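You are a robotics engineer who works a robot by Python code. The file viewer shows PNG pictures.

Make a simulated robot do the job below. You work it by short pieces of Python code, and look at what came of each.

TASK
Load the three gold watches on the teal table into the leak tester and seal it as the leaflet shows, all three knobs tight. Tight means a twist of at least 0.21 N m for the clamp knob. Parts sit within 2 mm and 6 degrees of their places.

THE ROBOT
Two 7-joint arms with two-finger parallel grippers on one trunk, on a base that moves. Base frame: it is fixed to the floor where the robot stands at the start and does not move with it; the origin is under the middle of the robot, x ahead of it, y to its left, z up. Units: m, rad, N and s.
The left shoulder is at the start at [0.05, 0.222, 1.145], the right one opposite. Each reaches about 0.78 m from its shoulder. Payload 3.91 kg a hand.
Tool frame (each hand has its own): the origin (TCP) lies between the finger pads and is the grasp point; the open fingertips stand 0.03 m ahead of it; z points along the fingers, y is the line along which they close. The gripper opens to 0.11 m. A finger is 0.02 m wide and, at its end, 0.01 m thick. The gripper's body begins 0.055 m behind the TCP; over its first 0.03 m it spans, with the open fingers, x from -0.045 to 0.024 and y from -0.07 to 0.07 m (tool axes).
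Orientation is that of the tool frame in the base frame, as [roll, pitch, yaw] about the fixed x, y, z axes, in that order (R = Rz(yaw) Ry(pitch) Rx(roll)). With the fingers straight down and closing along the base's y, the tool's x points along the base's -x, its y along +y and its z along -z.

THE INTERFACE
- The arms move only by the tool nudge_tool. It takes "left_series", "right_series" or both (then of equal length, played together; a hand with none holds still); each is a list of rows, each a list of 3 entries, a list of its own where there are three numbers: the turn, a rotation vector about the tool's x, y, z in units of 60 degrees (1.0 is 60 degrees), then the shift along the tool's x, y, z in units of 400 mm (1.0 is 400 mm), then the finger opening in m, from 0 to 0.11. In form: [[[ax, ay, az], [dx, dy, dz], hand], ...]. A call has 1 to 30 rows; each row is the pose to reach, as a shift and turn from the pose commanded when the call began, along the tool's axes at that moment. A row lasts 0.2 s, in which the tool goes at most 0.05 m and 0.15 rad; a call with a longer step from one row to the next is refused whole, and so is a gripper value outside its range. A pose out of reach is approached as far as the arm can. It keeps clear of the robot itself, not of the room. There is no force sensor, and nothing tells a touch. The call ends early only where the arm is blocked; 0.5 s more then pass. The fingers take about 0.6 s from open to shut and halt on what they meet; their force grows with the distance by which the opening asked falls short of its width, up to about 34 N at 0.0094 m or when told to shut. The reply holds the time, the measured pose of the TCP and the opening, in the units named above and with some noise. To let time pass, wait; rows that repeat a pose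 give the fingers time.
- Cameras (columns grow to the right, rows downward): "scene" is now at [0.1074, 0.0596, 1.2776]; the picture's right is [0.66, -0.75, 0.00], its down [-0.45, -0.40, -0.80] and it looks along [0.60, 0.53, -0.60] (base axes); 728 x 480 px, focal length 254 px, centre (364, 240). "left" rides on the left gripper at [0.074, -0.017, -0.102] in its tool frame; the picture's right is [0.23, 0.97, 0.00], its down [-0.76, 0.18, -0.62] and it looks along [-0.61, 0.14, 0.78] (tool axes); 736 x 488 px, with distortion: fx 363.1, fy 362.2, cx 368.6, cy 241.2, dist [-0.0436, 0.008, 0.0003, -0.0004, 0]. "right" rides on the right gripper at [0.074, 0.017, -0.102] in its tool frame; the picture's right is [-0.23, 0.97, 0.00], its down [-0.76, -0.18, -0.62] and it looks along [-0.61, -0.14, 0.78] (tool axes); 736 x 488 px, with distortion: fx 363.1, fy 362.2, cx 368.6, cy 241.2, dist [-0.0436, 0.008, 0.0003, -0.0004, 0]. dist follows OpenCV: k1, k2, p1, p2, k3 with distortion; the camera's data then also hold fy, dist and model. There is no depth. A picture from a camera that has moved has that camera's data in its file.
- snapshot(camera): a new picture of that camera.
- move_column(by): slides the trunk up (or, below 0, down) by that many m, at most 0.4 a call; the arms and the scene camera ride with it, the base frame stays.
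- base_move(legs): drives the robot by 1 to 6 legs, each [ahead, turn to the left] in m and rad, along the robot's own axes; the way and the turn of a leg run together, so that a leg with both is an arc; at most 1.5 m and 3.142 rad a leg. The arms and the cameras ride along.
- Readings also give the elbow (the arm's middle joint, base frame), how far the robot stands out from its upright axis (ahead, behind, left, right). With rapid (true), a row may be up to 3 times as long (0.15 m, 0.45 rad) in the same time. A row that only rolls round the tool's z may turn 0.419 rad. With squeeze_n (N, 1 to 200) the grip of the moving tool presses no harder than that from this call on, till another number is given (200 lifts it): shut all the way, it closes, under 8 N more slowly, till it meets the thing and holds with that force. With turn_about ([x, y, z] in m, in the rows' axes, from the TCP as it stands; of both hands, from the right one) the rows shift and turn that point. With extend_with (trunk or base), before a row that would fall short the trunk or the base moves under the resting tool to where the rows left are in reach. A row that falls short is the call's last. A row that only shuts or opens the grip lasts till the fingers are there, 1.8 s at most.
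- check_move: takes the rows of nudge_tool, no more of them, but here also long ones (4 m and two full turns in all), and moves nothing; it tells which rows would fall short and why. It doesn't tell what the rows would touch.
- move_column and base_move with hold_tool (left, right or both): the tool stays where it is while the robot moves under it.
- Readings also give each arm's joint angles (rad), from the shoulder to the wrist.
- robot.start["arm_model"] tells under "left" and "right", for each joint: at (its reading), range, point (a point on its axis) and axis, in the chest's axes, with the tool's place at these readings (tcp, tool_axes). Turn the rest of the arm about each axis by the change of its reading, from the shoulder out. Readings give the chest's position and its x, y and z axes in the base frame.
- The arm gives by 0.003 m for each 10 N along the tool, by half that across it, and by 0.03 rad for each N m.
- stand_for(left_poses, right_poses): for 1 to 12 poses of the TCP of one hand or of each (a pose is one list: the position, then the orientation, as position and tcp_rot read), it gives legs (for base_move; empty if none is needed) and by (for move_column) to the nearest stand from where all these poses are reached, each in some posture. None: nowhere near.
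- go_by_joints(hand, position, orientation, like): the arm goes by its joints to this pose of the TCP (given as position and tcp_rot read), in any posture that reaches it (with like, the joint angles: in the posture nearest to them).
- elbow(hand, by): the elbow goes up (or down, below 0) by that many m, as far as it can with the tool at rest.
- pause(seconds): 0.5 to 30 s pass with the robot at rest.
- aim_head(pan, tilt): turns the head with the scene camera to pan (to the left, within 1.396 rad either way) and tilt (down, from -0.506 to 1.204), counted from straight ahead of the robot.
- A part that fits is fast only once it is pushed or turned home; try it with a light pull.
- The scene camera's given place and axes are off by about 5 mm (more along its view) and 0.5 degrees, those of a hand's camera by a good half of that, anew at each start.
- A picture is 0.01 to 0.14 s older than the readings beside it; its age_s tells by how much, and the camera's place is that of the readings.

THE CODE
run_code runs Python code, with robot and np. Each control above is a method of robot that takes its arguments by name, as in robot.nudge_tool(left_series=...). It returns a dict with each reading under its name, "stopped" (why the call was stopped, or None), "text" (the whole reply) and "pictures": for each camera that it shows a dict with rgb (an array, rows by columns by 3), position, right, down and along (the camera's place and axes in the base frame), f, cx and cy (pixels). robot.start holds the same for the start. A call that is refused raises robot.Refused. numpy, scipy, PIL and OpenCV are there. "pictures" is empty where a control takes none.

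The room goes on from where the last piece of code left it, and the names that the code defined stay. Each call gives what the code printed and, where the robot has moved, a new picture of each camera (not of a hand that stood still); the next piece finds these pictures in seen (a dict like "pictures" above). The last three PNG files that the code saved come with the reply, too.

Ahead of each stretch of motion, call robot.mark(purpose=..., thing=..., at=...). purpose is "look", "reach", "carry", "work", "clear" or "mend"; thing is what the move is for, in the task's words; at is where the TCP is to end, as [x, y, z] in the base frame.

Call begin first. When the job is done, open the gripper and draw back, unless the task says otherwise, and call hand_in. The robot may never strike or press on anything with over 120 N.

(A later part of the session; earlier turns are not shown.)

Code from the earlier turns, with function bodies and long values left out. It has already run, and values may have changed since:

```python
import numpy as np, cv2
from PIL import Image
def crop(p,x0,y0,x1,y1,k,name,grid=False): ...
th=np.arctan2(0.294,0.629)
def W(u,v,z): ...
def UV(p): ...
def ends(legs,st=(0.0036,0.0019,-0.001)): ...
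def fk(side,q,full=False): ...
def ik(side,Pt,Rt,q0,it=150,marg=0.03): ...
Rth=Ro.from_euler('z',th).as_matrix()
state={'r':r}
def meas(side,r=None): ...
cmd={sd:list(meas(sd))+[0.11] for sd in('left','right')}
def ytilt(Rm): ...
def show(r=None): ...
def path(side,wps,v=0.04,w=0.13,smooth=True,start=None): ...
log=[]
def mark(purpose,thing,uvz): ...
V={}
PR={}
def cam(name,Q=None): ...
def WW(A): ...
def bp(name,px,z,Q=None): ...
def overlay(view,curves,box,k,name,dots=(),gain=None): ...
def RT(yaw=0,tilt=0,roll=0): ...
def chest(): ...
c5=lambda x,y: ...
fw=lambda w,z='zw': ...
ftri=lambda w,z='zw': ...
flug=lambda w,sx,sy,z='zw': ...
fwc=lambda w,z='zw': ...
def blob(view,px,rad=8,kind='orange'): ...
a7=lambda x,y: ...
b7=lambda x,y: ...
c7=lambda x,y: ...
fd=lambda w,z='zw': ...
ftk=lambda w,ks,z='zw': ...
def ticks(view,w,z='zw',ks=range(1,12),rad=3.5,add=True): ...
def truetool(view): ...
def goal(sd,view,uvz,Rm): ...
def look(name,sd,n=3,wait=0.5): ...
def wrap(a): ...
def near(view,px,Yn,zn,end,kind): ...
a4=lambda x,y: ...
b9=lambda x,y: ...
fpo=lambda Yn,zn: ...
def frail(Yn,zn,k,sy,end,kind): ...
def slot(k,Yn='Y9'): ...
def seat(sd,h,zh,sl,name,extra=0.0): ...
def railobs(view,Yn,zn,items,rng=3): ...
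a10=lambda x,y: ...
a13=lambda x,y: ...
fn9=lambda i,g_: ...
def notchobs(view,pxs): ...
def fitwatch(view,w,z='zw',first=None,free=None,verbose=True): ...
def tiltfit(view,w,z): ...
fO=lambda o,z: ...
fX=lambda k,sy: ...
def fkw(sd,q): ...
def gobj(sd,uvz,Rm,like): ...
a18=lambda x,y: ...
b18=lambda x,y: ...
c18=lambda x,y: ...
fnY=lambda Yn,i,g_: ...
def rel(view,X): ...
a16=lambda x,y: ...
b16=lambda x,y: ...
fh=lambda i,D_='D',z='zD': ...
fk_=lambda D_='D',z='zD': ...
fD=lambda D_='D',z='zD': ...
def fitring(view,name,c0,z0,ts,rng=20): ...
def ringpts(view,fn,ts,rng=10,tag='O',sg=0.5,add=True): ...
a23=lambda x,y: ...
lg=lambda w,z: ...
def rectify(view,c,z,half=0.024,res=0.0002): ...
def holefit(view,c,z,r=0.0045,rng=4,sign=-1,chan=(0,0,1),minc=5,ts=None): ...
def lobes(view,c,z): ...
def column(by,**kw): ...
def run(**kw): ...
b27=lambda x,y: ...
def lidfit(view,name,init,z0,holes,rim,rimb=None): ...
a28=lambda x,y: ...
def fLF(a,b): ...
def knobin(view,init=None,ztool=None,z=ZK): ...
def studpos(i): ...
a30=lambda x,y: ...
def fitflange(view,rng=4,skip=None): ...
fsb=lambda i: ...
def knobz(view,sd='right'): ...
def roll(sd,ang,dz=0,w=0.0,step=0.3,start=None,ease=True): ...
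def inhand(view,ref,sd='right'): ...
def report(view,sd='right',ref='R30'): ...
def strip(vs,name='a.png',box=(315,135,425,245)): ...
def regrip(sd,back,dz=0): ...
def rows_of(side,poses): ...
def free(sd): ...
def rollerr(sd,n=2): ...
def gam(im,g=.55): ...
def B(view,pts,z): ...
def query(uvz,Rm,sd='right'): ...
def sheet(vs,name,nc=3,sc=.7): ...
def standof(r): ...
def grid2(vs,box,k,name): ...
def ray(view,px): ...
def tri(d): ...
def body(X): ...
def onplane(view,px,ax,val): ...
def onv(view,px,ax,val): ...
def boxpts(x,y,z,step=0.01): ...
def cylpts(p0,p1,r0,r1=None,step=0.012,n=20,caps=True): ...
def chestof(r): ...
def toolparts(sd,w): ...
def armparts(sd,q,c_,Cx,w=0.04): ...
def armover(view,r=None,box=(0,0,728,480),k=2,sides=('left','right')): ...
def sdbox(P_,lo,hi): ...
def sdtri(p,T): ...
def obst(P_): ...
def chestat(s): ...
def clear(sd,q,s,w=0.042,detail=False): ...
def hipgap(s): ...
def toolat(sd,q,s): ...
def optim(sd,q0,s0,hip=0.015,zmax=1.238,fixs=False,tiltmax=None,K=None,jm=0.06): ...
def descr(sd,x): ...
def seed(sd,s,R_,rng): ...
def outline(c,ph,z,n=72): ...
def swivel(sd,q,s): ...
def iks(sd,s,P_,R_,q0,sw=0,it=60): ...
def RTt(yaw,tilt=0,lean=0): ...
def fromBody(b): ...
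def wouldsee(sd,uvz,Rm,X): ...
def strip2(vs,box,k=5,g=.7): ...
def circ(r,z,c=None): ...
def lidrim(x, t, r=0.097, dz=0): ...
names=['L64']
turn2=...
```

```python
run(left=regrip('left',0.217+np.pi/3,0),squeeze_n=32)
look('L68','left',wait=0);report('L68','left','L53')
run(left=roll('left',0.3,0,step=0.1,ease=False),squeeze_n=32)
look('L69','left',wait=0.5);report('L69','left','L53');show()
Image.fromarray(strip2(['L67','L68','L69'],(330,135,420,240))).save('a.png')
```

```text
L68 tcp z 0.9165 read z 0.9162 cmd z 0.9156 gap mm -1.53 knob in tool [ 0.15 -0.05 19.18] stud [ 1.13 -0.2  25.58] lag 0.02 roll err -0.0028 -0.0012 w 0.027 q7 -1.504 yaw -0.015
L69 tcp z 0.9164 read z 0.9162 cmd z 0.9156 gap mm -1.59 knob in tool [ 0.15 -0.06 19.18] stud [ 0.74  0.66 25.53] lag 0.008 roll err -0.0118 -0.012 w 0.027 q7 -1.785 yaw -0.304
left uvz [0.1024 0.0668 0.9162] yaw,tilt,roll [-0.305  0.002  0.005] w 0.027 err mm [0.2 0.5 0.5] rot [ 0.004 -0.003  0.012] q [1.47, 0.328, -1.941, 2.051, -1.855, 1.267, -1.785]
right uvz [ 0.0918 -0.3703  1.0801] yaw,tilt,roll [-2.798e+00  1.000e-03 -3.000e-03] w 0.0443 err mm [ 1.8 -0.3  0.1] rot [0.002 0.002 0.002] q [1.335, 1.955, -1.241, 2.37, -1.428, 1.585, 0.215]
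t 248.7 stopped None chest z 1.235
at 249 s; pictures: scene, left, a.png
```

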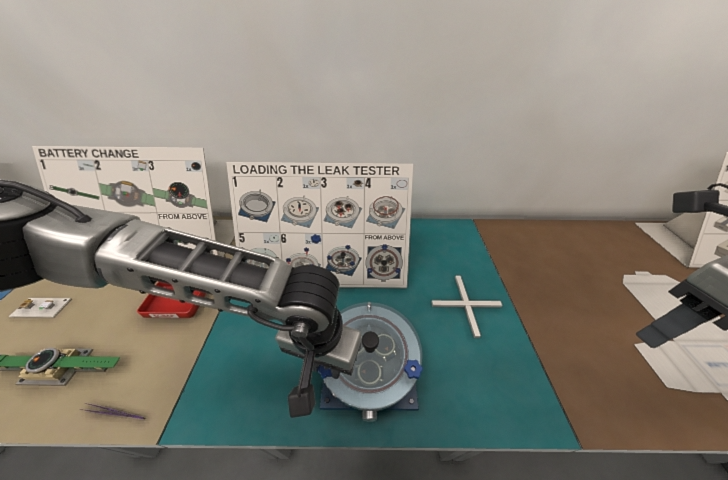

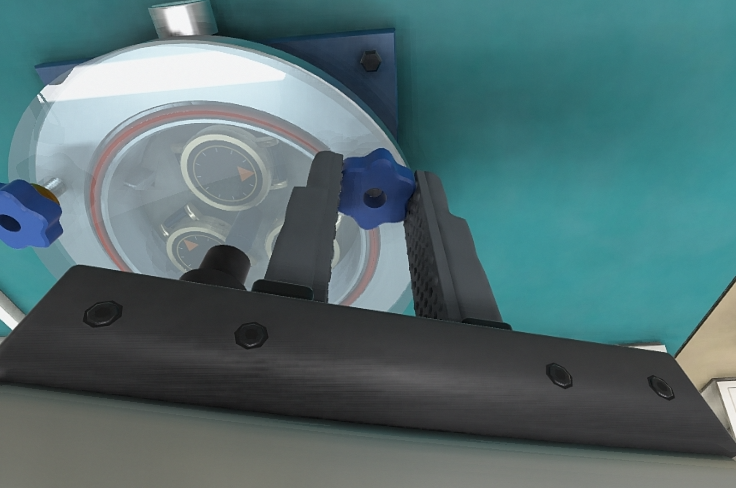

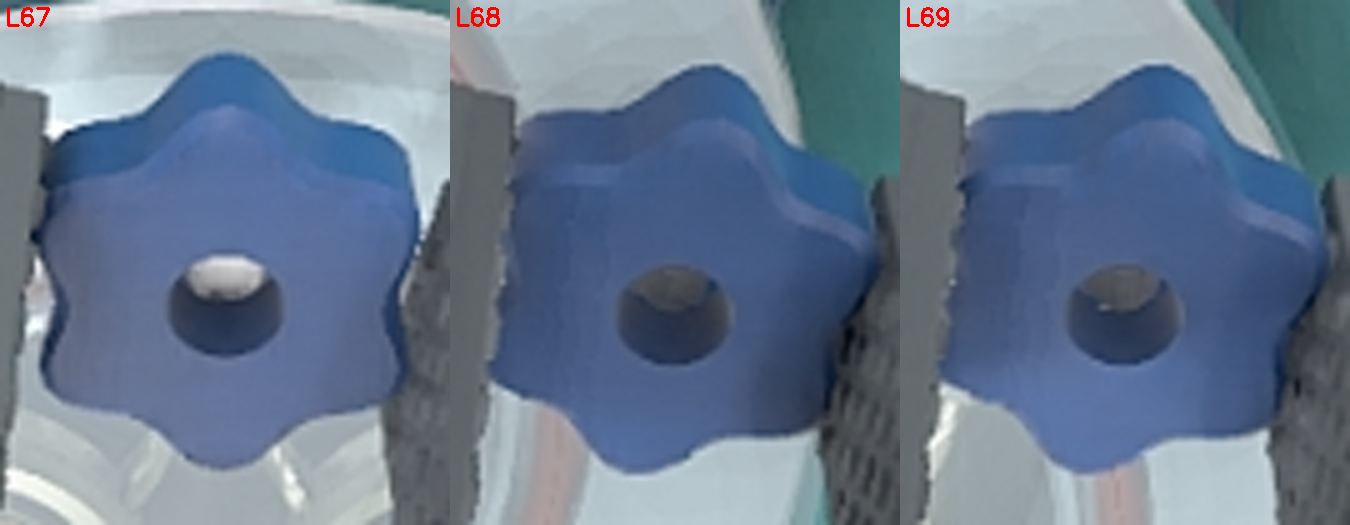

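```python
turn2=25.41;names=[]
for k in range(2):
    run(left=roll('left',0.5,-0.0001,step=0.17,ease=False),squeeze_n=32)
    nm='L%d'%(70+k);look(nm,'left',wait=0);report(nm,'left','L53');names.append(nm)
    if state['r']['left_gripper_width']>0.0277: break
    turn2+=0.5
show();Image.fromarray(strip2(['L69']+names,(330,135,420,240))).save('a.png')
```

```text
L70 tcp z 0.9167 read z 0.9166 cmd z 0.9156 gap mm -1.35 knob in tool [-1.600e-01 -1.000e-02  1.918e+01] stud [-0.15  0.19 25.77] lag 0.481 roll err -0.0126 -0.0123 w 0.0312 q7 -2.274 yaw -0.804
left uvz [0.1028 0.0662 0.9166] yaw,tilt,roll [-0.804  0.005  0.002] w 0.0312 err mm [ 0.6 -0.2  1. ] rot [-0.003 -0.005  0.013] q [1.51, 0.316, -1.981, 2.053, -1.838, 1.222, -2.274]
right uvz [ 0.0918 -0.3703  1.0801] yaw,tilt,roll [-2.798e+00  1.000e-03 -3.000e-03] w 0.0443 err mm [ 1.8 -0.3  0.1] rot [0.002 0.002 0.002] q [1.335, 1.955, -1.241, 2.37, -1.428, 1.585, 0.215]
t 249.7 stopped None chest z 1.235
at 250 s; pictures: scene, left, a.png
```

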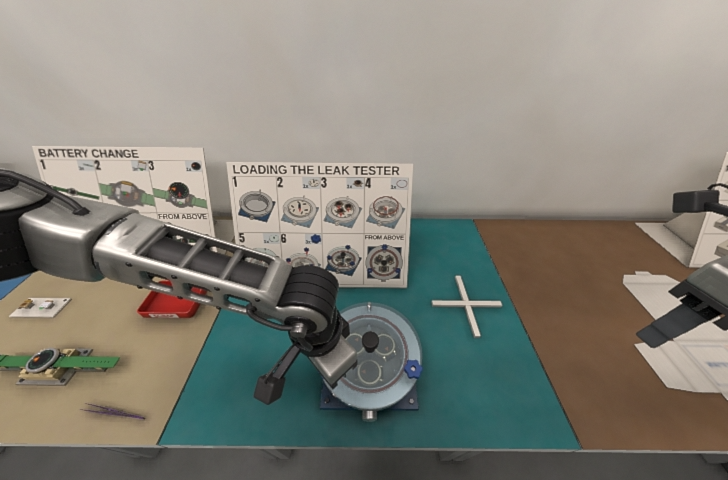

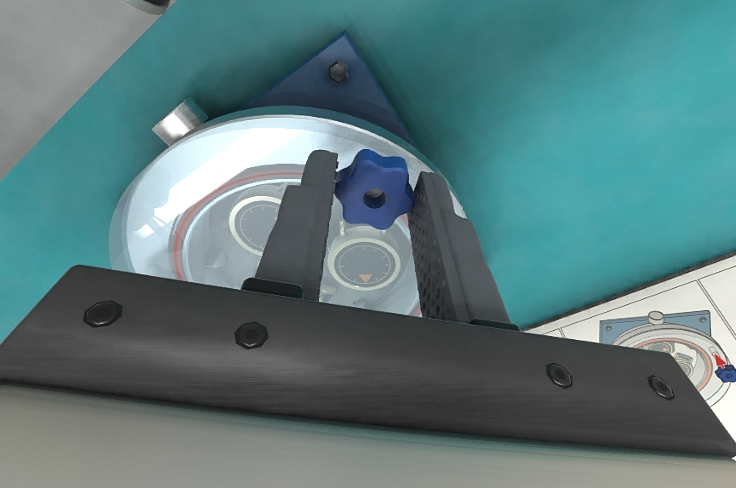

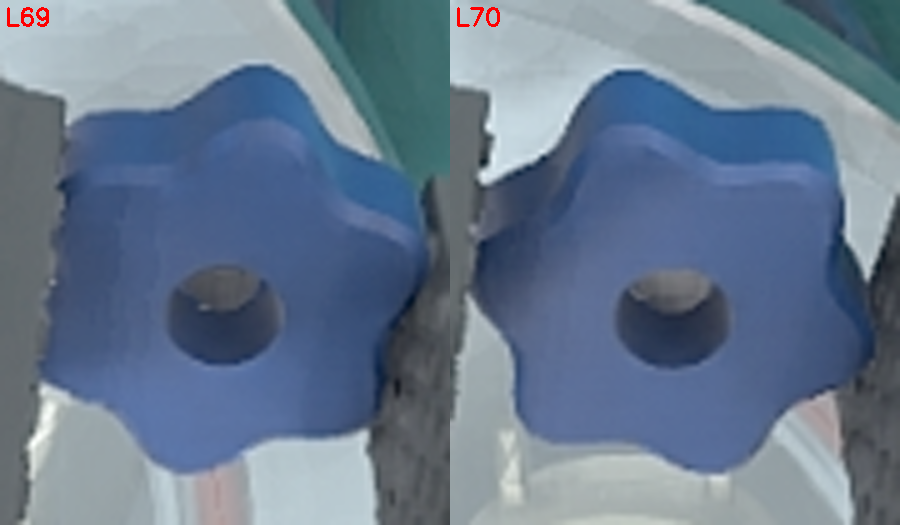

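```python
pl=UV(cmd['left'][0]);Rl=cmd['left'][1];park=(0.10,0.19,1.0)
mark('clear','clamp knob 2: let go and draw back',park)
pL=[(cmd['left'][0],Rl,0.045)]+path('left',[((pl[0],pl[1],pl[2]+0.04),Rl,0.045),(park,Rl,0.045)],v=0.04,start=(cmd['left'][0],Rl,0.045))
run(left=pL,squeeze_n=15)
look('L71','left',wait=0);look('S71','scene',wait=0);show()
Image.fromarray(np.hstack([overlay(v,[circ(.097,.8653)],(305,290,435,420),7,None,gain=.7) for v in('S29','S71')])).save('a.png')
crop(gam(V['R53']['rgb'],.7),0,90,300,440,4,'b.png',grid=True)
```

```text
left uvz [0.0995 0.1899 1.0014] yaw,tilt,roll [-0.823  0.005 -0.002] w 0.0448 err mm [-0.5 -0.1  1.4] rot [-0.005 -0.002 -0.006] q [1.749, 0.827, -1.944, 2.314, -1.648, 1.307, -2.616]
right uvz [ 0.0918 -0.3704  1.0801] yaw,tilt,roll [-2.798e+00  1.000e-03 -4.000e-03] w 0.0443 err mm [ 1.8 -0.4  0.1] rot [0.003 0.002 0.002] q [1.342, 1.953, -1.244, 2.37, -1.428, 1.588, 0.215]
t 251.7 stopped None chest z 1.2347
at 252 s; pictures: scene, left, a.png, b.png
```

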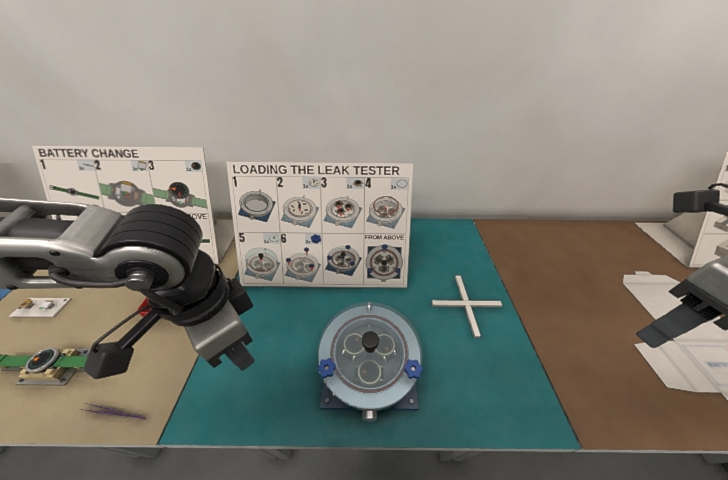

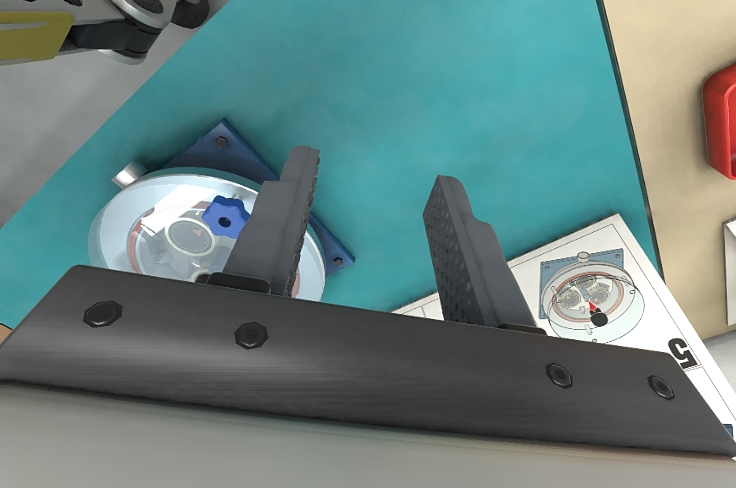

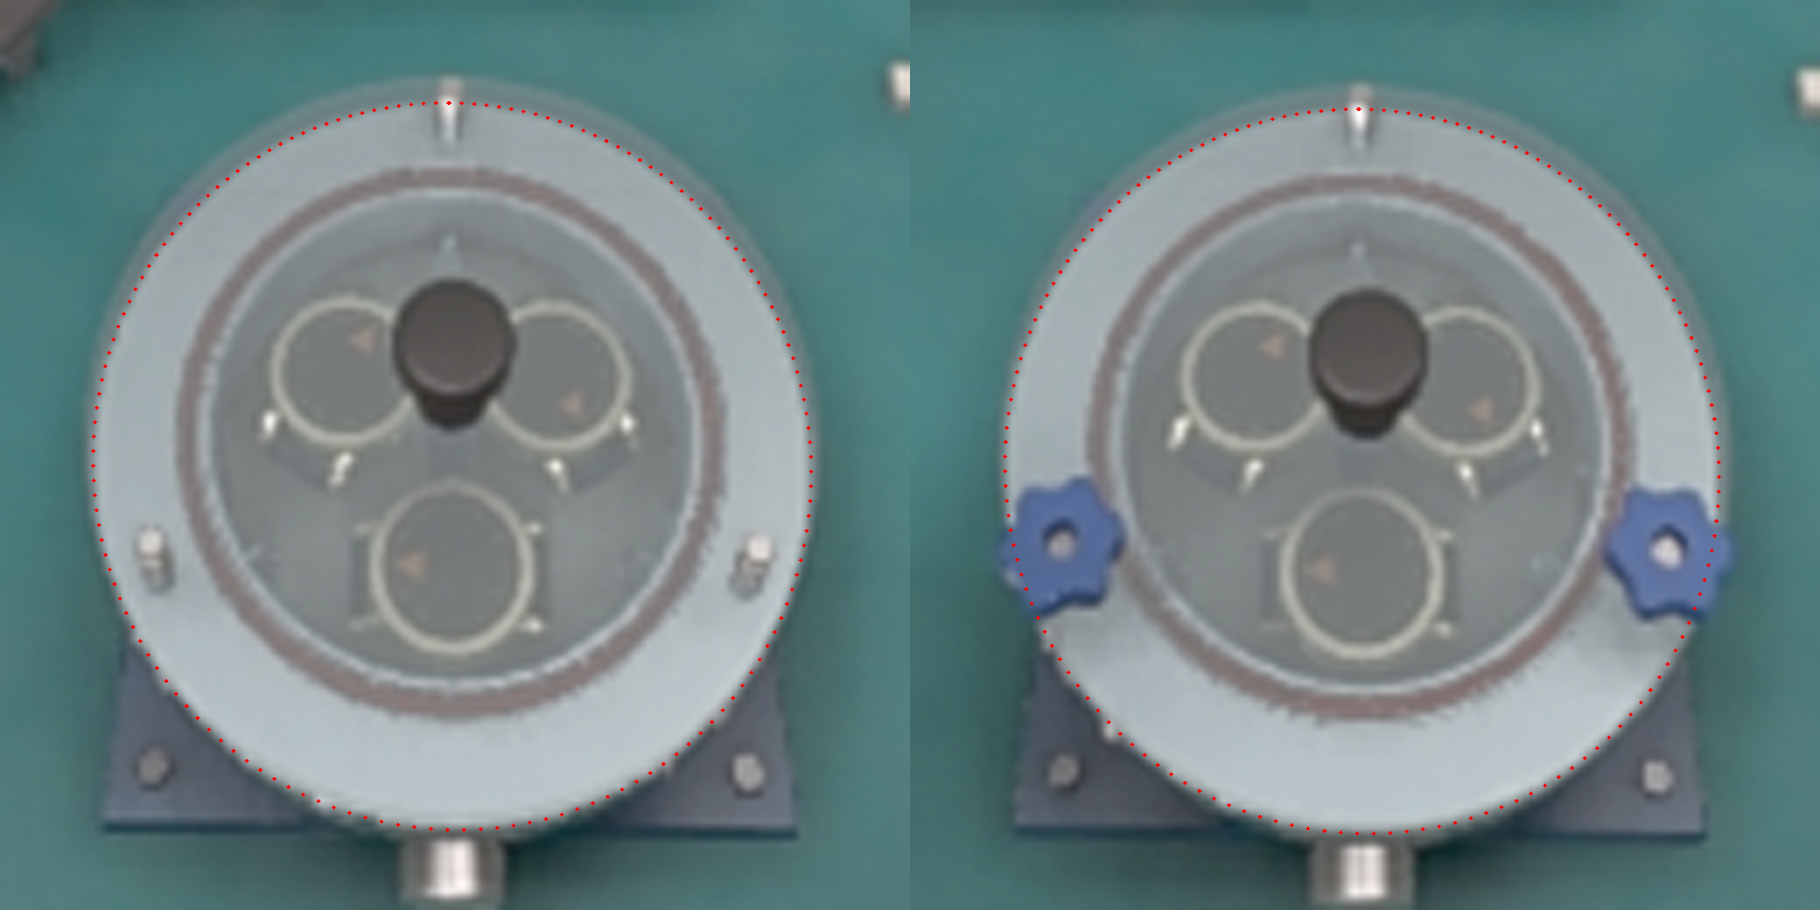

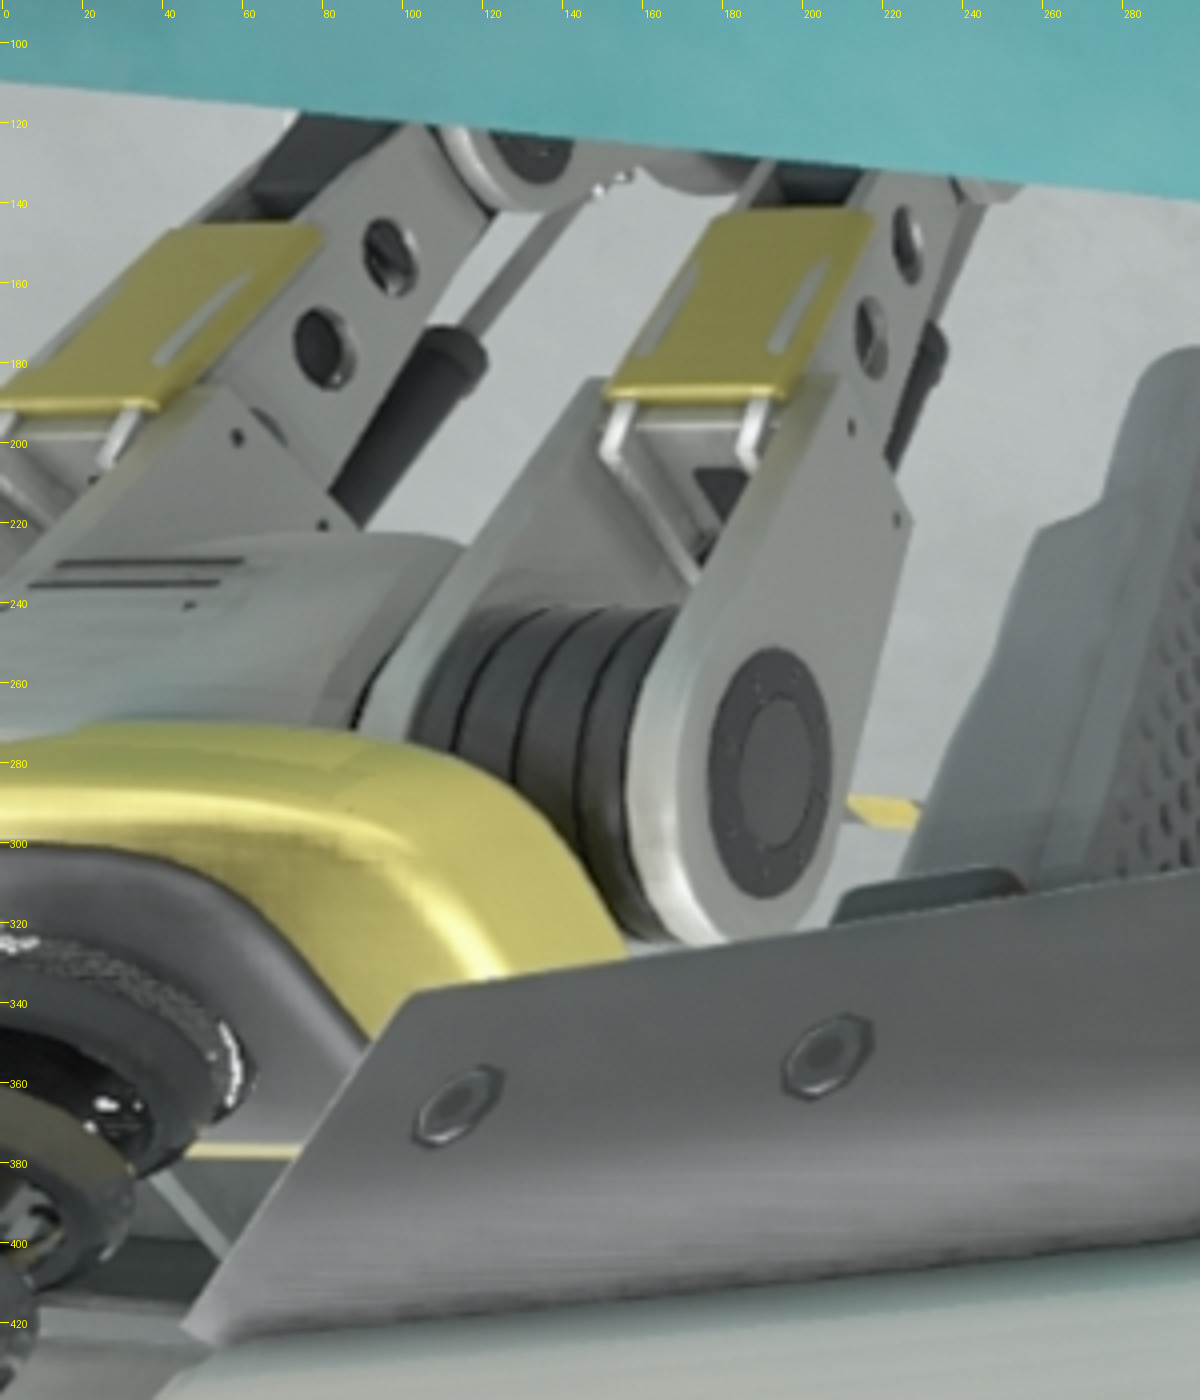

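```python
for nm,px in dict(hub=(770/4,90+772/4),hubfront=(708/4,90+772/4),hubrear=(832/4,90+772/4),frontlow=(838/4,90+376/4),rearlow=(912/4,90+522/4),f1=(690/4,90+660/4),f2=(663/4,90+790/4),r1=(880/4,90+660/4),r2=(845/4,90+820/4)).items(): print(nm,onplane('R53',px,1,-0.169))
print('plate corner',body(tri({'R53':(838/4,90+376/4),'R50':(632/3,732/3),'R42':(460+690/3,6)})[0]))
print('table edge',bp('R53',[[5,110],[150,124],[298,139.3],[550,168],[730,190]],0.82).round(4))
print([(l['t'],l['robot x, y, heading']) for l in log if 'robot x, y, heading' in l][::12])
print(log[0]['text'][:300])
```

```text
hub [-0.023 -0.169  0.855]
hubfront [ 0.003 -0.169  0.882]
hubrear [-0.055 -0.169  0.823]
frontlow [ 0.052 -0.169  0.73 ]
rearlow [-0.028 -0.169  0.708]
f1 [ 0.036 -0.169  0.868]
f2 [ 0.017 -0.169  0.902]
r1 [-0.051 -0.169  0.767]
r2 [-0.076 -0.169  0.827]
plate corner [ 0.04958967 -0.16732662  0.72455824]
table edge [[ 6.400e-03 -8.000e-04  8.200e-01]
 [ 6.000e-03 -1.503e-01  8.200e-01]
 [ 5.500e-03 -3.040e-01  8.200e-01]
 [ 5.000e-03 -5.827e-01  8.200e-01]
 [ 5.300e-03 -8.120e-01  8.200e-01]]
[(10.2, [0.2168, 0.3658, 0.564]), (37.5, [0.2168, 0.3658, 0.564]), (67.0, [0.2168, 0.3658, 0.564]), (90.8, [0.2168, 0.3658, 0.564]), (123.7, [0.2168, 0.3658, 0.564]), (157.4, [0.2168, 0.3658, 0.564]), (192.6, [0.2168, 0.3658, 0.564]), (243.7, [0.2168, 0.3658, 0.564])]
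t: 10.2
left_position: [0.2373, 0.6425, 1.1496]
left_tcp_rot: [3.141, 0.001, -2.58]
left_gripper_width: 0.1101
left_joint angles: [0.276, 2.115, 0.67, 2.487, -0.497, 1.614, -2.077]
left_elbow: [-0.0173, 0.7748, 1.3075]
right_position: [0.5769, 0.5097, 1.0496]
right_tcp_rot: [-3.137, 0.68, -2.504]
ri
at 252 s; pictures: none, as the robot has not moved
```

```python
K3=np.array([0.552,0.113,0.8385])
def hipgap(s):
    c=np.array([[x,y] for x in(-.076,.046) for y in(-.171,.171)]);return 0.005-(s[0]+(c@np.array([np.cos(s[2]),-np.sin(s[2])]))).max()
def iksim(sd,s,P_,Rt,q):
    c_,Cx=chestat(s);return ik(sd,Cx.T@(P_-c_),Cx.T@Rt,q)
def simpath(sd,s,poses,q,w=0.042,every=1,verbose=True):
    out=[];qs=[]
    for i,(p_,R_,g) in enumerate(poses):
        q,e=iksim(sd,s,UV(p_),Rth.T@R_,q);c=clear(sd,q,s,w=w);k=min(c,key=c.get);qs.append(q);out.append(c[k])
        if verbose and(i%every==0 or i==len(poses)-1): print(UV(p_).round(3),'e',round(e,4),q.round(2),'sw',round(swivel(sd,q,s),2),k,round(c[k],4),'fore-board',round(c['fore-board'],4))
    return np.array(qs),np.array(out)
sT=np.array([-0.183,0.068,1.555,1.24]);print(hipgap(sT))
Rg=RT(-1.57);mid=(0.42,0.113,1.17)
qm,e=iks('right',sT,np.array(mid),Rth.T@Rg,np.array([0,2.3,-1.57,1.6,0,0.8,-1.56]));print(qm.round(3),e)
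pp=path('right',[((0.52,0.113,1.15),Rg,.042),((0.547,0.113,1.10),Rg,.042),((0.549,0.113,0.93),Rg,.042),((0.552,0.113,0.859),Rg,.042)],v=0.03,start=(W(*mid),Rg,.042))
qs,cl=simpath('right',sT,pp,qm)
sp0=studpos(0);print(sp0)
for yaw in(-1.57,-0.5,0.5,1.57,2.6):
    for sw in(0,-0.8,0.8,1.4,-1.4):
        q,e=iks('right',sT,np.array([sp0[0],sp0[1],0.925]),Rth.T@RT(yaw),np.array([-.5,1.8,-1.2,2.2,0,0,0]),sw=sw);print(yaw,sw,q.round(2),round(e,4))
```

```text
0.01629473303897105
[ 0.342  2.536 -1.392  1.558 -0.485  1.234 -1.185] 0.04749043623786551
[0.437 0.113 1.167] e 0.0001 [ 0.98  2.54 -1.24  1.71 -1.1   1.47 -0.78] sw 1.18 f1-board 0.052 fore-board 0.2545
[0.465 0.113 1.161] e 0.0 [ 0.97  2.46 -1.26  1.59 -1.12  1.48 -0.84] sw 1.18 f1-board 0.0492 fore-board 0.2469
[0.493 0.113 1.155] e 0.0 [ 0.96  2.38 -1.27  1.45 -1.13  1.49 -0.9 ] sw 1.18 f2-board 0.0408 fore-board 0.241
[0.52  0.113 1.149] e 0.0 [ 0.95  2.3  -1.28  1.3  -1.14  1.5  -0.97] sw 1.18 f2-board 0.0399 fore-board 0.2348
[0.534 0.113 1.124] e 0.0 [ 0.98  2.24 -1.34  1.24 -1.15  1.46 -1.  ] sw 1.16 f2-board 0.0303 fore-board 0.2121
[0.547 0.113 1.099] e 0.0 [ 1.    2.18 -1.41  1.18 -1.15  1.41 -1.03] sw 1.14 body-wall 0.018 fore-board 0.1904
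[0.547 0.113 1.07 ] e 0.0 [ 1.04  2.16 -1.5   1.19 -1.16  1.35 -1.03] sw 1.1 body-wall 0.0176 fore-board 0.1643
[0.548 0.113 1.042] e 0.0 [ 1.08  2.13 -1.59  1.19 -1.15  1.28 -1.03] sw 1.07 body-wall 0.0173 fore-board 0.1384
[0.548 0.113 1.013] e 0.0 [ 1.12  2.1  -1.68  1.18 -1.15  1.21 -1.03] sw 1.03 body-wall 0.017 fore-board 0.1131
[0.548 0.113 0.985] e 0.0 [ 1.16  2.06 -1.78  1.15 -1.13  1.15 -1.04] sw 0.98 body-wall 0.0166 fore-board 0.0884
[0.549 0.113 0.956] e 0.0 [ 1.21  2.02 -1.89  1.12 -1.1   1.08 -1.06] sw 0.93 body-wall 0.0163 fore-board 0.0652
[0.549 0.113 0.927] e 0.0001 [ 1.27  1.97 -2.02  1.07 -1.06  1.01 -1.09] sw 0.87 body-wall 0.0159 fore-board 0.0433
[0.55  0.113 0.899] e 0.0002 [ 1.35  1.91 -2.19  1.01 -0.99  0.95 -1.13] sw 0.79 body-wall 0.0147 fore-board 0.024
[0.552 0.113 0.87 ] e 0.0001 [ 1.48  1.84 -2.42  0.92 -0.86  0.89 -1.2 ] sw 0.68 fore-board 0.0067 fore-board 0.0067
[0.552 0.113 0.859] e 0.0002 [ 1.47  1.78 -2.54  0.89 -0.71  0.85 -1.27] sw 0.55 fore-board 0.0024 fore-board 0.0024
[ 0.23143306 -0.00823588  0.89091958]
-1.57 0 [ 0.61  2.39 -2.37  2.36  0.   -0.15 -2.14] 0.0
-1.57 -0.8 [-0.52  2.   -1.75  2.36 -1.21 -0.74 -0.59] 0.0
-1.57 0.8 [ 0.83  2.54 -2.39  2.39  0.75 -0.33 -2.97] 0.0289
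-1.57 1.4 [ 0.89  2.54 -2.38  2.4   0.77 -0.44 -2.97] 0.057
-1.57 -1.4 [-1.12  2.   -1.32  2.36 -1.2  -0.99 -0.47] 0.0161
-0.5 0 [ 0.58  2.37 -2.37  2.36 -0.23 -0.15 -2.97] 0.0018
-0.5 -0.8 [-0.52  2.   -1.75  2.36 -1.21 -0.74 -1.65] 0.0
-0.5 0.8 [ 0.65  2.43 -2.41  2.34 -0.28 -0.1  -2.97] 0.0404
-0.5 1.4 [ 0.91  2.54 -2.33  2.35 -2.06  0.46 -1.2 ] 0.055
-0.5 -1.4 [-1.12  2.   -1.32  2.36 -1.2  -0.99 -1.54] 0.0161
0.5 0 [ 0.57  2.36 -2.36  2.36  2.83  0.15 -0.74] 0.0025
0.5 -0.8 [-0.52  2.   -1.75  2.36  1.93  0.74  0.49] 0.0
0.5 0.8 [ 0.84  2.54 -2.36  2.35  1.01 -0.34  0.99] 0.0273
0.5 1.4 [ 0.91  2.54 -2.33  2.35  1.08 -0.46  0.94] 0.055
0.5 -1.4 [-1.12  2.   -1.32  2.36  1.94  0.99  0.61] 0.0161
1.57 0 [ 0.61  2.39 -2.37  2.36  0.   -0.15  1.  ] 0.0
1.57 -0.8 [-0.52  2.   -1.75  2.36  1.93  0.74 -0.58] 0.0
1.57 0.8 [ 0.84  2.54 -2.36  2.35  1.01 -0.34 -0.08] 0.0273
1.57 1.4 [ 0.91  2.54 -2.33  2.35  1.08 -0.46 -0.13] 0.055
1.57 -1.4 [-1.12  2.   -1.32  2.36  1.94  0.99 -0.46] 0.0161
2.6 0 [ 0.61  2.39 -2.37  2.36  0.   -0.15 -0.03] 0.0
2.6 -0.8 [-0.52  2.   -1.75  2.36 -1.21 -0.74  1.53] 0.0
2.6 0.8 [ 0.84  2.54 -2.36  2.36  1.01 -0.34 -1.11] 0.0273
2.6 1.4 [ 0.91  2.54 -2.33  2.35  1.08 -0.46 -1.16] 0.055
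2.6 -1.4 [-1.12  2.   -1.32  2.36 -1.2  -0.99  1.65] 0.0161
at 252 s; pictures: none, as the robot has not moved
```

```python
mid=(0.50,0.113,1.16)
qm,e=iks('right',sT,np.array(mid),Rth.T@Rg,np.array([0,2.3,-1.57,1.3,0,0.8,-1.56]));print(qm.round(3),e)
pp=path('right',[((0.54,0.113,1.135),Rg,.042),((0.547,0.113,1.09),Rg,.042),((0.549,0.113,0.93),Rg,.042),((0.552,0.113,0.859),Rg,.042)],v=0.03,start=(W(*mid),Rg,.042))
qs,cl=simpath('right',sT,pp,qm,every=2)
print('out')
po=path('right',[((0.549,0.113,0.93),Rg,0),((0.547,0.113,1.11),Rg,0),((0.51,0.11,1.14),Rg,0),((0.43,0.085,1.135),Rg,0),((0.25,0.0,0.96),Rg,0),((sp0[0],sp0[1],0.935),Rg,0)],v=0.03,start=pp[-1])
qo,cl=simpath('right',sT,po,qs[-1],w=0.027,every=2)
print('turn')
pt=roll('right',5.2,0,step=0.4,start=po[-1]);qt,cl=simpath('right',sT,pt,qo[-1],w=.027,every=2)
```

```text
[-0.009  2.494 -1.555  1.404 -0.     1.09  -1.575] 1.44406181501527e-07
[0.515 0.113 1.151] e 0.0 [-0.01  2.43 -1.55  1.33 -0.    1.1  -1.57] sw 0.0 f2-board 0.0388 fore-board 0.248
[0.545 0.113 1.106] e 0.0 [-0.01  2.26 -1.55  1.19 -0.    1.08 -1.57] sw 0.0 body-wall 0.0205 fore-board 0.2082
[0.548 0.113 1.047] e 0.0 [-0.02  2.15 -1.55  1.19 -0.    0.96 -1.57] sw 0.0 body-wall 0.0175 fore-board 0.1556
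[0.548 0.113 0.988] e 0.0 [-0.02  2.02 -1.54  1.16 -0.    0.86 -1.57] sw 0.0 body-wall 0.0167 fore-board 0.1039
[0.549 0.113 0.93 ] e 0.0 [-0.03  1.87 -1.53  1.08 -0.01  0.79 -1.57] sw 0.01 body-wall 0.016 fore-board 0.057
[0.552 0.113 0.871] e 0.0001 [-0.04  1.69 -1.52  0.92 -0.03  0.76 -1.56] sw 0.02 body-wall 0.0135 fore-board 0.019
[0.552 0.113 0.859] e 0.0 [-0.04  1.65 -1.51  0.88 -0.03  0.76 -1.56] sw 0.02 f2-foot 0.0085 fore-board 0.0113
out
[0.551 0.113 0.877] e 0.0 [-0.04  1.71 -1.52  0.94 -0.02  0.76 -1.56] sw 0.02 body-wall 0.0137 fore-board 0.0225
[0.549 0.113 0.936] e 0.0 [-0.03  1.89 -1.53  1.09 -0.01  0.8  -1.57] sw 0.0 body-wall 0.0161 fore-board 0.0614
[0.548 0.113 0.995] e 0.0 [-0.03  2.03 -1.54  1.16  0.    0.87 -1.58] sw -0.0 body-wall 0.0167 fore-board 0.1094
[0.548 0.113 1.054] e 0.0 [-0.02  2.16 -1.55  1.19  0.    0.97 -1.58] sw -0.0 body-wall 0.0174 fore-board 0.1616
[0.545 0.113 1.112] e 0.0 [-0.02  2.27 -1.55  1.18  0.    1.09 -1.58] sw -0.0 body-wall 0.0205 fore-board 0.2137
[0.496 0.106 1.139] e 0.0 [ 0.    2.48 -1.58  1.45  0.    1.02 -1.59] sw -0.0 f2-board 0.0247 fore-board 0.2387
[0.44  0.088 1.136] e 0.0001 [-0.7   2.54 -1.8   1.73  0.9   1.19 -2.31] sw -0.84 f1-board 0.0218 fore-board 0.2324
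[0.397 0.069 1.103] e 0.0 [-0.8   2.53 -1.79  1.94  1.05  1.13 -2.52] sw -0.92 f1-board 0.0365 fore-board 0.2102
[0.357 0.05  1.064] e 0.0 [-0.75  2.5  -1.76  2.11  1.14  0.98 -2.71] sw -0.86 f1-board 0.0515 fore-board 0.1935
[0.316 0.031 1.025] e 0.0001 [-0.67  2.41 -1.75  2.25  1.29  0.83 -2.94] sw -0.79 f1-board 0.0665 fore-board 0.186
[0.276 0.012 0.986] e 0.0001 [ 0.08  2.44 -2.01  2.34  1.06  0.24 -2.97] sw -0.21 f2-tester 0.0407 fore-board 0.2025
[ 0.238 -0.005  0.944] e 0.0001 [ 0.6   2.5  -2.3   2.38  0.82 -0.12 -2.97] sw 0.1 f2-tester -0.0008 fore-board 0.2084
[ 0.231 -0.008  0.935] e 0.0 [ 0.68  2.51 -2.36  2.38  0.78 -0.18 -2.97] sw 0.14 f2-tester -0.01 fore-board 0.2088
turn
[ 0.231 -0.008  0.935] e 0.0001 [ 0.71  2.54 -2.36  2.38  0.88 -0.2  -2.86] sw 0.17 f2-tester -0.01 fore-board 0.2108
[ 0.231 -0.008  0.935] e 0.0001 [ 0.71  2.54 -2.36  2.38  0.88 -0.2  -2.07] sw 0.17 f1-tester -0.01 fore-board 0.2108
[ 0.231 -0.008  0.935] e 0.0001 [ 0.71  2.54 -2.36  2.38  0.88 -0.2  -1.28] sw 0.17 f2-tester -0.01 fore-board 0.2108
[ 0.231 -0.008  0.935] e 0.0001 [ 0.71  2.54 -2.36  2.38  0.89 -0.2  -0.49] sw 0.17 f2-tester -0.01 fore-board 0.2108
[ 0.231 -0.008  0.935] e 0.0001 [ 0.71  2.54 -2.36  2.38  0.89 -0.2   0.29] sw 0.17 f1-tester -0.01 fore-board 0.2108
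[ 0.231 -0.008  0.935] e 0.0001 [ 0.71  2.54 -2.36  2.38  0.89 -0.2   1.08] sw 0.17 f2-tester -0.01 fore-board 0.2107
[ 0.231 -0.008  0.935] e 0.0001 [ 0.71  2.54 -2.36  2.38  0.89 -0.2   1.87] sw 0.17 f1-tester -0.01 fore-board 0.2108
[ 0.231 -0.008  0.935] e 0.0001 [ 0.71  2.54 -2.36  2.38  0.89 -0.2   2.1 ] sw 0.17 f1-tester -0.01 fore-board 0.2108
at 252 s; pictures: none, as the robot has not moved
```

```python
r=column(0.005);print(r['chest position'],r['trunk travel left (down, up)'])
c_,Cx=chest();P_,R_=fk('right',qm);tgt=UV(c_+Cx@P_);Rt=Cx@R_;print(tgt,ytilt(Rt))
q0=np.array(r['right_joint angles'])
for f in np.linspace(0,1,6): print(fkw('right',q0+f*(qm-q0))[0].round(3),end=' ')
mark('reach','clamp knob 3 behind the leaflet',(0.552,0.113,0.859))
r=gobj('right',tgt,Rt,qm);print(r['text'][:60]);show()
```

```text
[0.2166, 0.3651, 1.2367] [-0.48, 0.003]
[-0.04593697 -0.6703763   1.15669437] (-2.99855954291953, 9.995448907470203e-05, -2.078471158464229e-06)
[ 0.092 -0.371  1.085] [ 0.045 -0.393  1.05 ] [ 0.009 -0.431  1.038] [-0.019 -0.493  1.045] [-0.041 -0.579  1.08 ] [-0.046 -0.67   1.157] t: 255.4
left_position: [0.3964, 0.6605, 1.0047]
left_tcp_ro
left uvz [0.1007 0.1908 1.0047] yaw,tilt,roll [-0.82   0.004  0.003] w 0.0448 err mm [0.7 0.8 2.7] rot [-0.001 -0.005 -0.003] q [1.77, 0.822, -1.957, 2.316, -1.635, 1.302, -2.615]
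right uvz [-0.0462 -0.6711  1.157 ] yaw,tilt,roll [-3.002  0.     0.004] w 0.0443 err mm [-0.3 -0.7  0.3] rot [-0.004 -0.001 -0.003] q [0.031, 2.494, -1.539, 1.403, -0.054, 1.089, -1.534]
t 255.4 stopped None chest z 1.2371
at 255 s; pictures: scene, right, left
```

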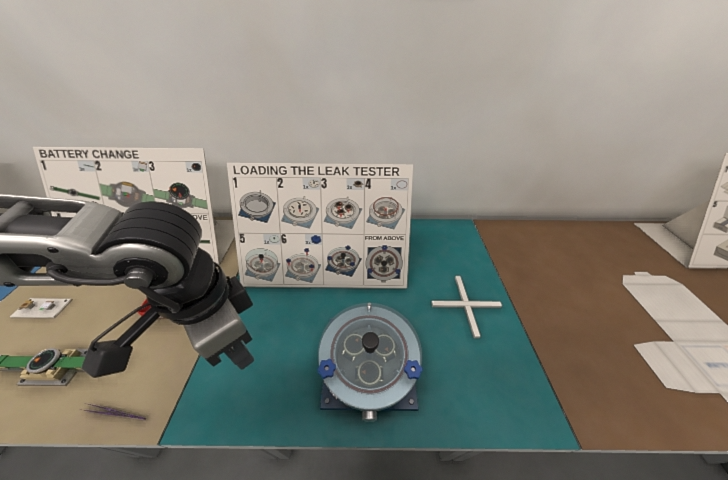

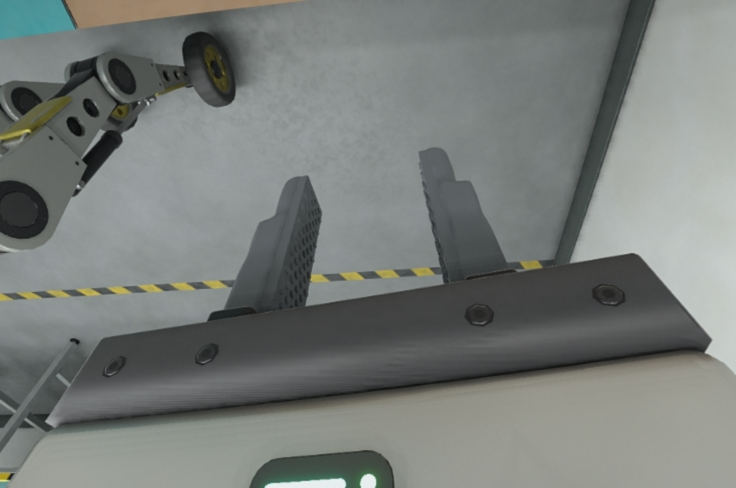

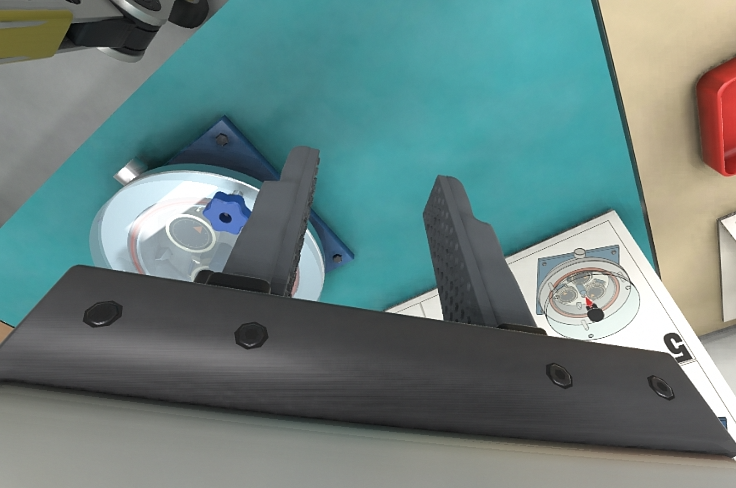

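```python
look('R72','right',wait=0)
legs=[[-0.007,1.17],[0.072,0.258]]
c_,Cx=chest();st=(c_[0],c_[1],0.564)
for f in(0.5,1):
    x,y,h=ends([legs[0],[legs[1][0]*f,legs[1][1]*f]],st);s=[*UV(np.array([x,y,0]))[:2],h-th,1.237];print(np.round(s,4),hipgap(s))
def resync(r):
    state['r']=r;log.append({k:v for k,v in r.items() if k!='pictures'})
    for sd in cmd: cmd[sd][:2]=meas(sd)
r=robot.base_move(legs=legs);resync(r);print(r['stopped'],r['robot x, y, heading'],r['chest position'],r['chest axes'])
def standnow():
    c_,Cx=chestof(state['r']);return np.array([c_[0],c_[1],np.arctan2(Cx[1,0],Cx[0,0]),c_[2]])
s=standnow();print(s.round(4),hipgap(s));show()
look('R73','right',wait=0)
```

```text
[-0.1847  0.0303  1.4258  1.237 ] 0.01383100603741946
[-0.1818  0.0661  1.5548  1.237 ] 0.015074324317280199
None [0.1952, 0.4295, 1.994] [0.1934, 0.4278, 1.2378] [[-0.4087, 0.9127, -0.0004], [-0.9127, -0.4087, -0.0001], [-0.0003, 0.0003, 1.0]]
[-0.1818  0.066   1.5546  1.2378] 0.015040771292785218
left uvz [-0.3299  0.3798  1.0049] yaw,tilt,roll [0.615 0.002 0.003] w 0.0448 err mm [0. 0. 0.] rot [0. 0. 0.] q [1.77, 0.822, -1.957, 2.316, -1.635, 1.302, -2.604]
right uvz [0.4987 0.1104 1.1571] yaw,tilt,roll [-1.573e+00 -1.000e-03 -2.000e-03] w 0.0443 err mm [0. 0. 0.] rot [0. 0. 0.] q [0.033, 2.492, -1.538, 1.405, -0.061, 1.091, -1.531]
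t 259.9 stopped None chest z 1.2378
at 260 s; pictures: scene, right, left
```

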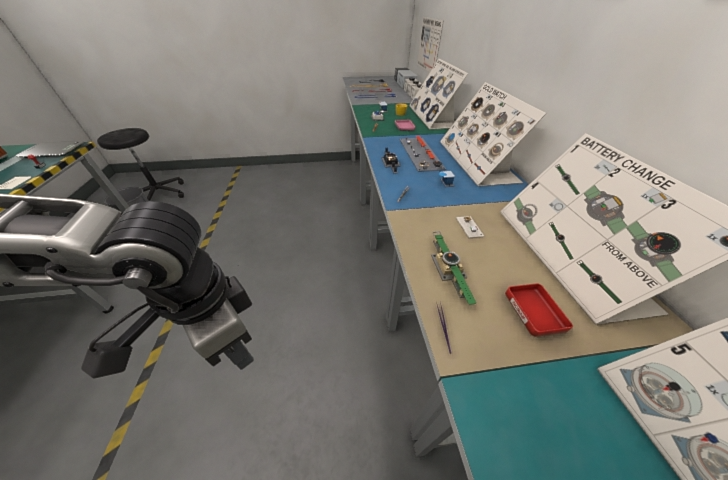

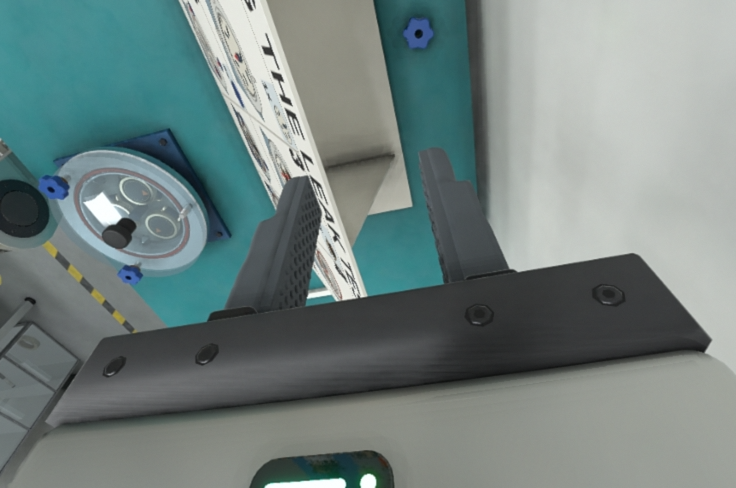

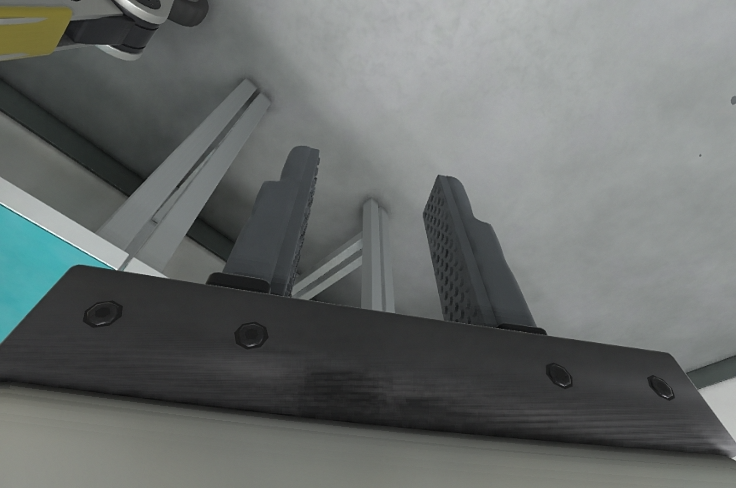

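```python
c0=bp('R73',[[418.5,34]],0.8385)[0];print(c0)
px,c,rr,n,sd_=holefit('R73',c0,0.8385,r=.0043,rng=3);print(px,c,rr,n,sd_,lobes('R73',c,0.838))
print('tri with R3b',tri({'R73':px,'R3b':(587,83.2)}))
print('back edge',bp('R73',[[466,5],[471,100],[477,200]],.82).round(4))
print('foot edge',bp('R73',[[373,3],[392,100],[411,205]],.826).round(4))
LFt=fLF(np.linspace(0,1,200),1.0)(PR);le=PR['LF'][4]
LFb=LFt+0.007*np.array([np.cos(le),0,-np.sin(le)])
tt=np.linspace(-.3,.3,100)
overlay('R73',[LFt,LFb,np.c_[tt*0+.605,tt,tt*0+.82],np.c_[tt*0+.513,tt,tt*0+.826],outline(c,lobes('R73',c,0.838)[0],.8385,48)],(230,0,530,310),4,'a.png')
overlay('R73',[circ(.097,.8653),np.array([studpos(i) for i in range(3)])],(20,110,250,300),5,'b.png')
print(UV(cam('R73')['position']),truetool('R73')[0],state['r']['right_elbow'],UV(np.array(state['r']['right_elbow'])),fkw('right',state['r']['right_joint angles']))
```

```text
[0.55262126 0.11380045 0.8385    ]
[418.29638542  33.45991109] [0.55249297 0.11434478] 0.004000330840753991 24 1.9427998182788906e-05 (np.float64(-0.23280862390908622), np.float64(0.014213225688400537), np.float64(0.001289429315496382))
tri with R3b (array([0.5524397 , 0.11426215, 0.83769803]), np.float64(0.00012872881261930213))
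back edge [[ 0.6063  0.1266  0.82  ]
 [ 0.6046  0.0268  0.82  ]
 [ 0.6041 -0.1174  0.82  ]]
foot edge [[ 0.5129  0.1503  0.826 ]
 [ 0.5127  0.0497  0.826 ]
 [ 0.5108 -0.1006  0.826 ]]
[0.5179667  0.1858043  1.26121754] [0.49950915 0.11218724 1.15688352] [0.5557, 0.6397, 1.4613] [0.23617879 0.10452636 1.4613    ] (array([0.50093048, 0.11096797, 1.15690182]), array([[-0.4221184 ,  0.90657148, -0.00118738],
       [ 0.90657103,  0.42211523, -0.00219577],
       [-0.00149212, -0.00205442, -0.99999691]]), array([[-0.02316964,  0.11340752,  1.23779578],
       [ 0.04122372,  0.11236298,  1.23780222],
       [ 0.09510051,  0.10918448,  1.30887743],
       [ 0.23695268,  0.1024809 ,  1.46260767],
       [ 0.32783109,  0.10467777,  1.43764182],
       [ 0.50135274,  0.11114645,  1.34690132],
       [ 0.50116061,  0.11108219,  1.29190161]]))
at 260 s; pictures: a.png, b.png
```

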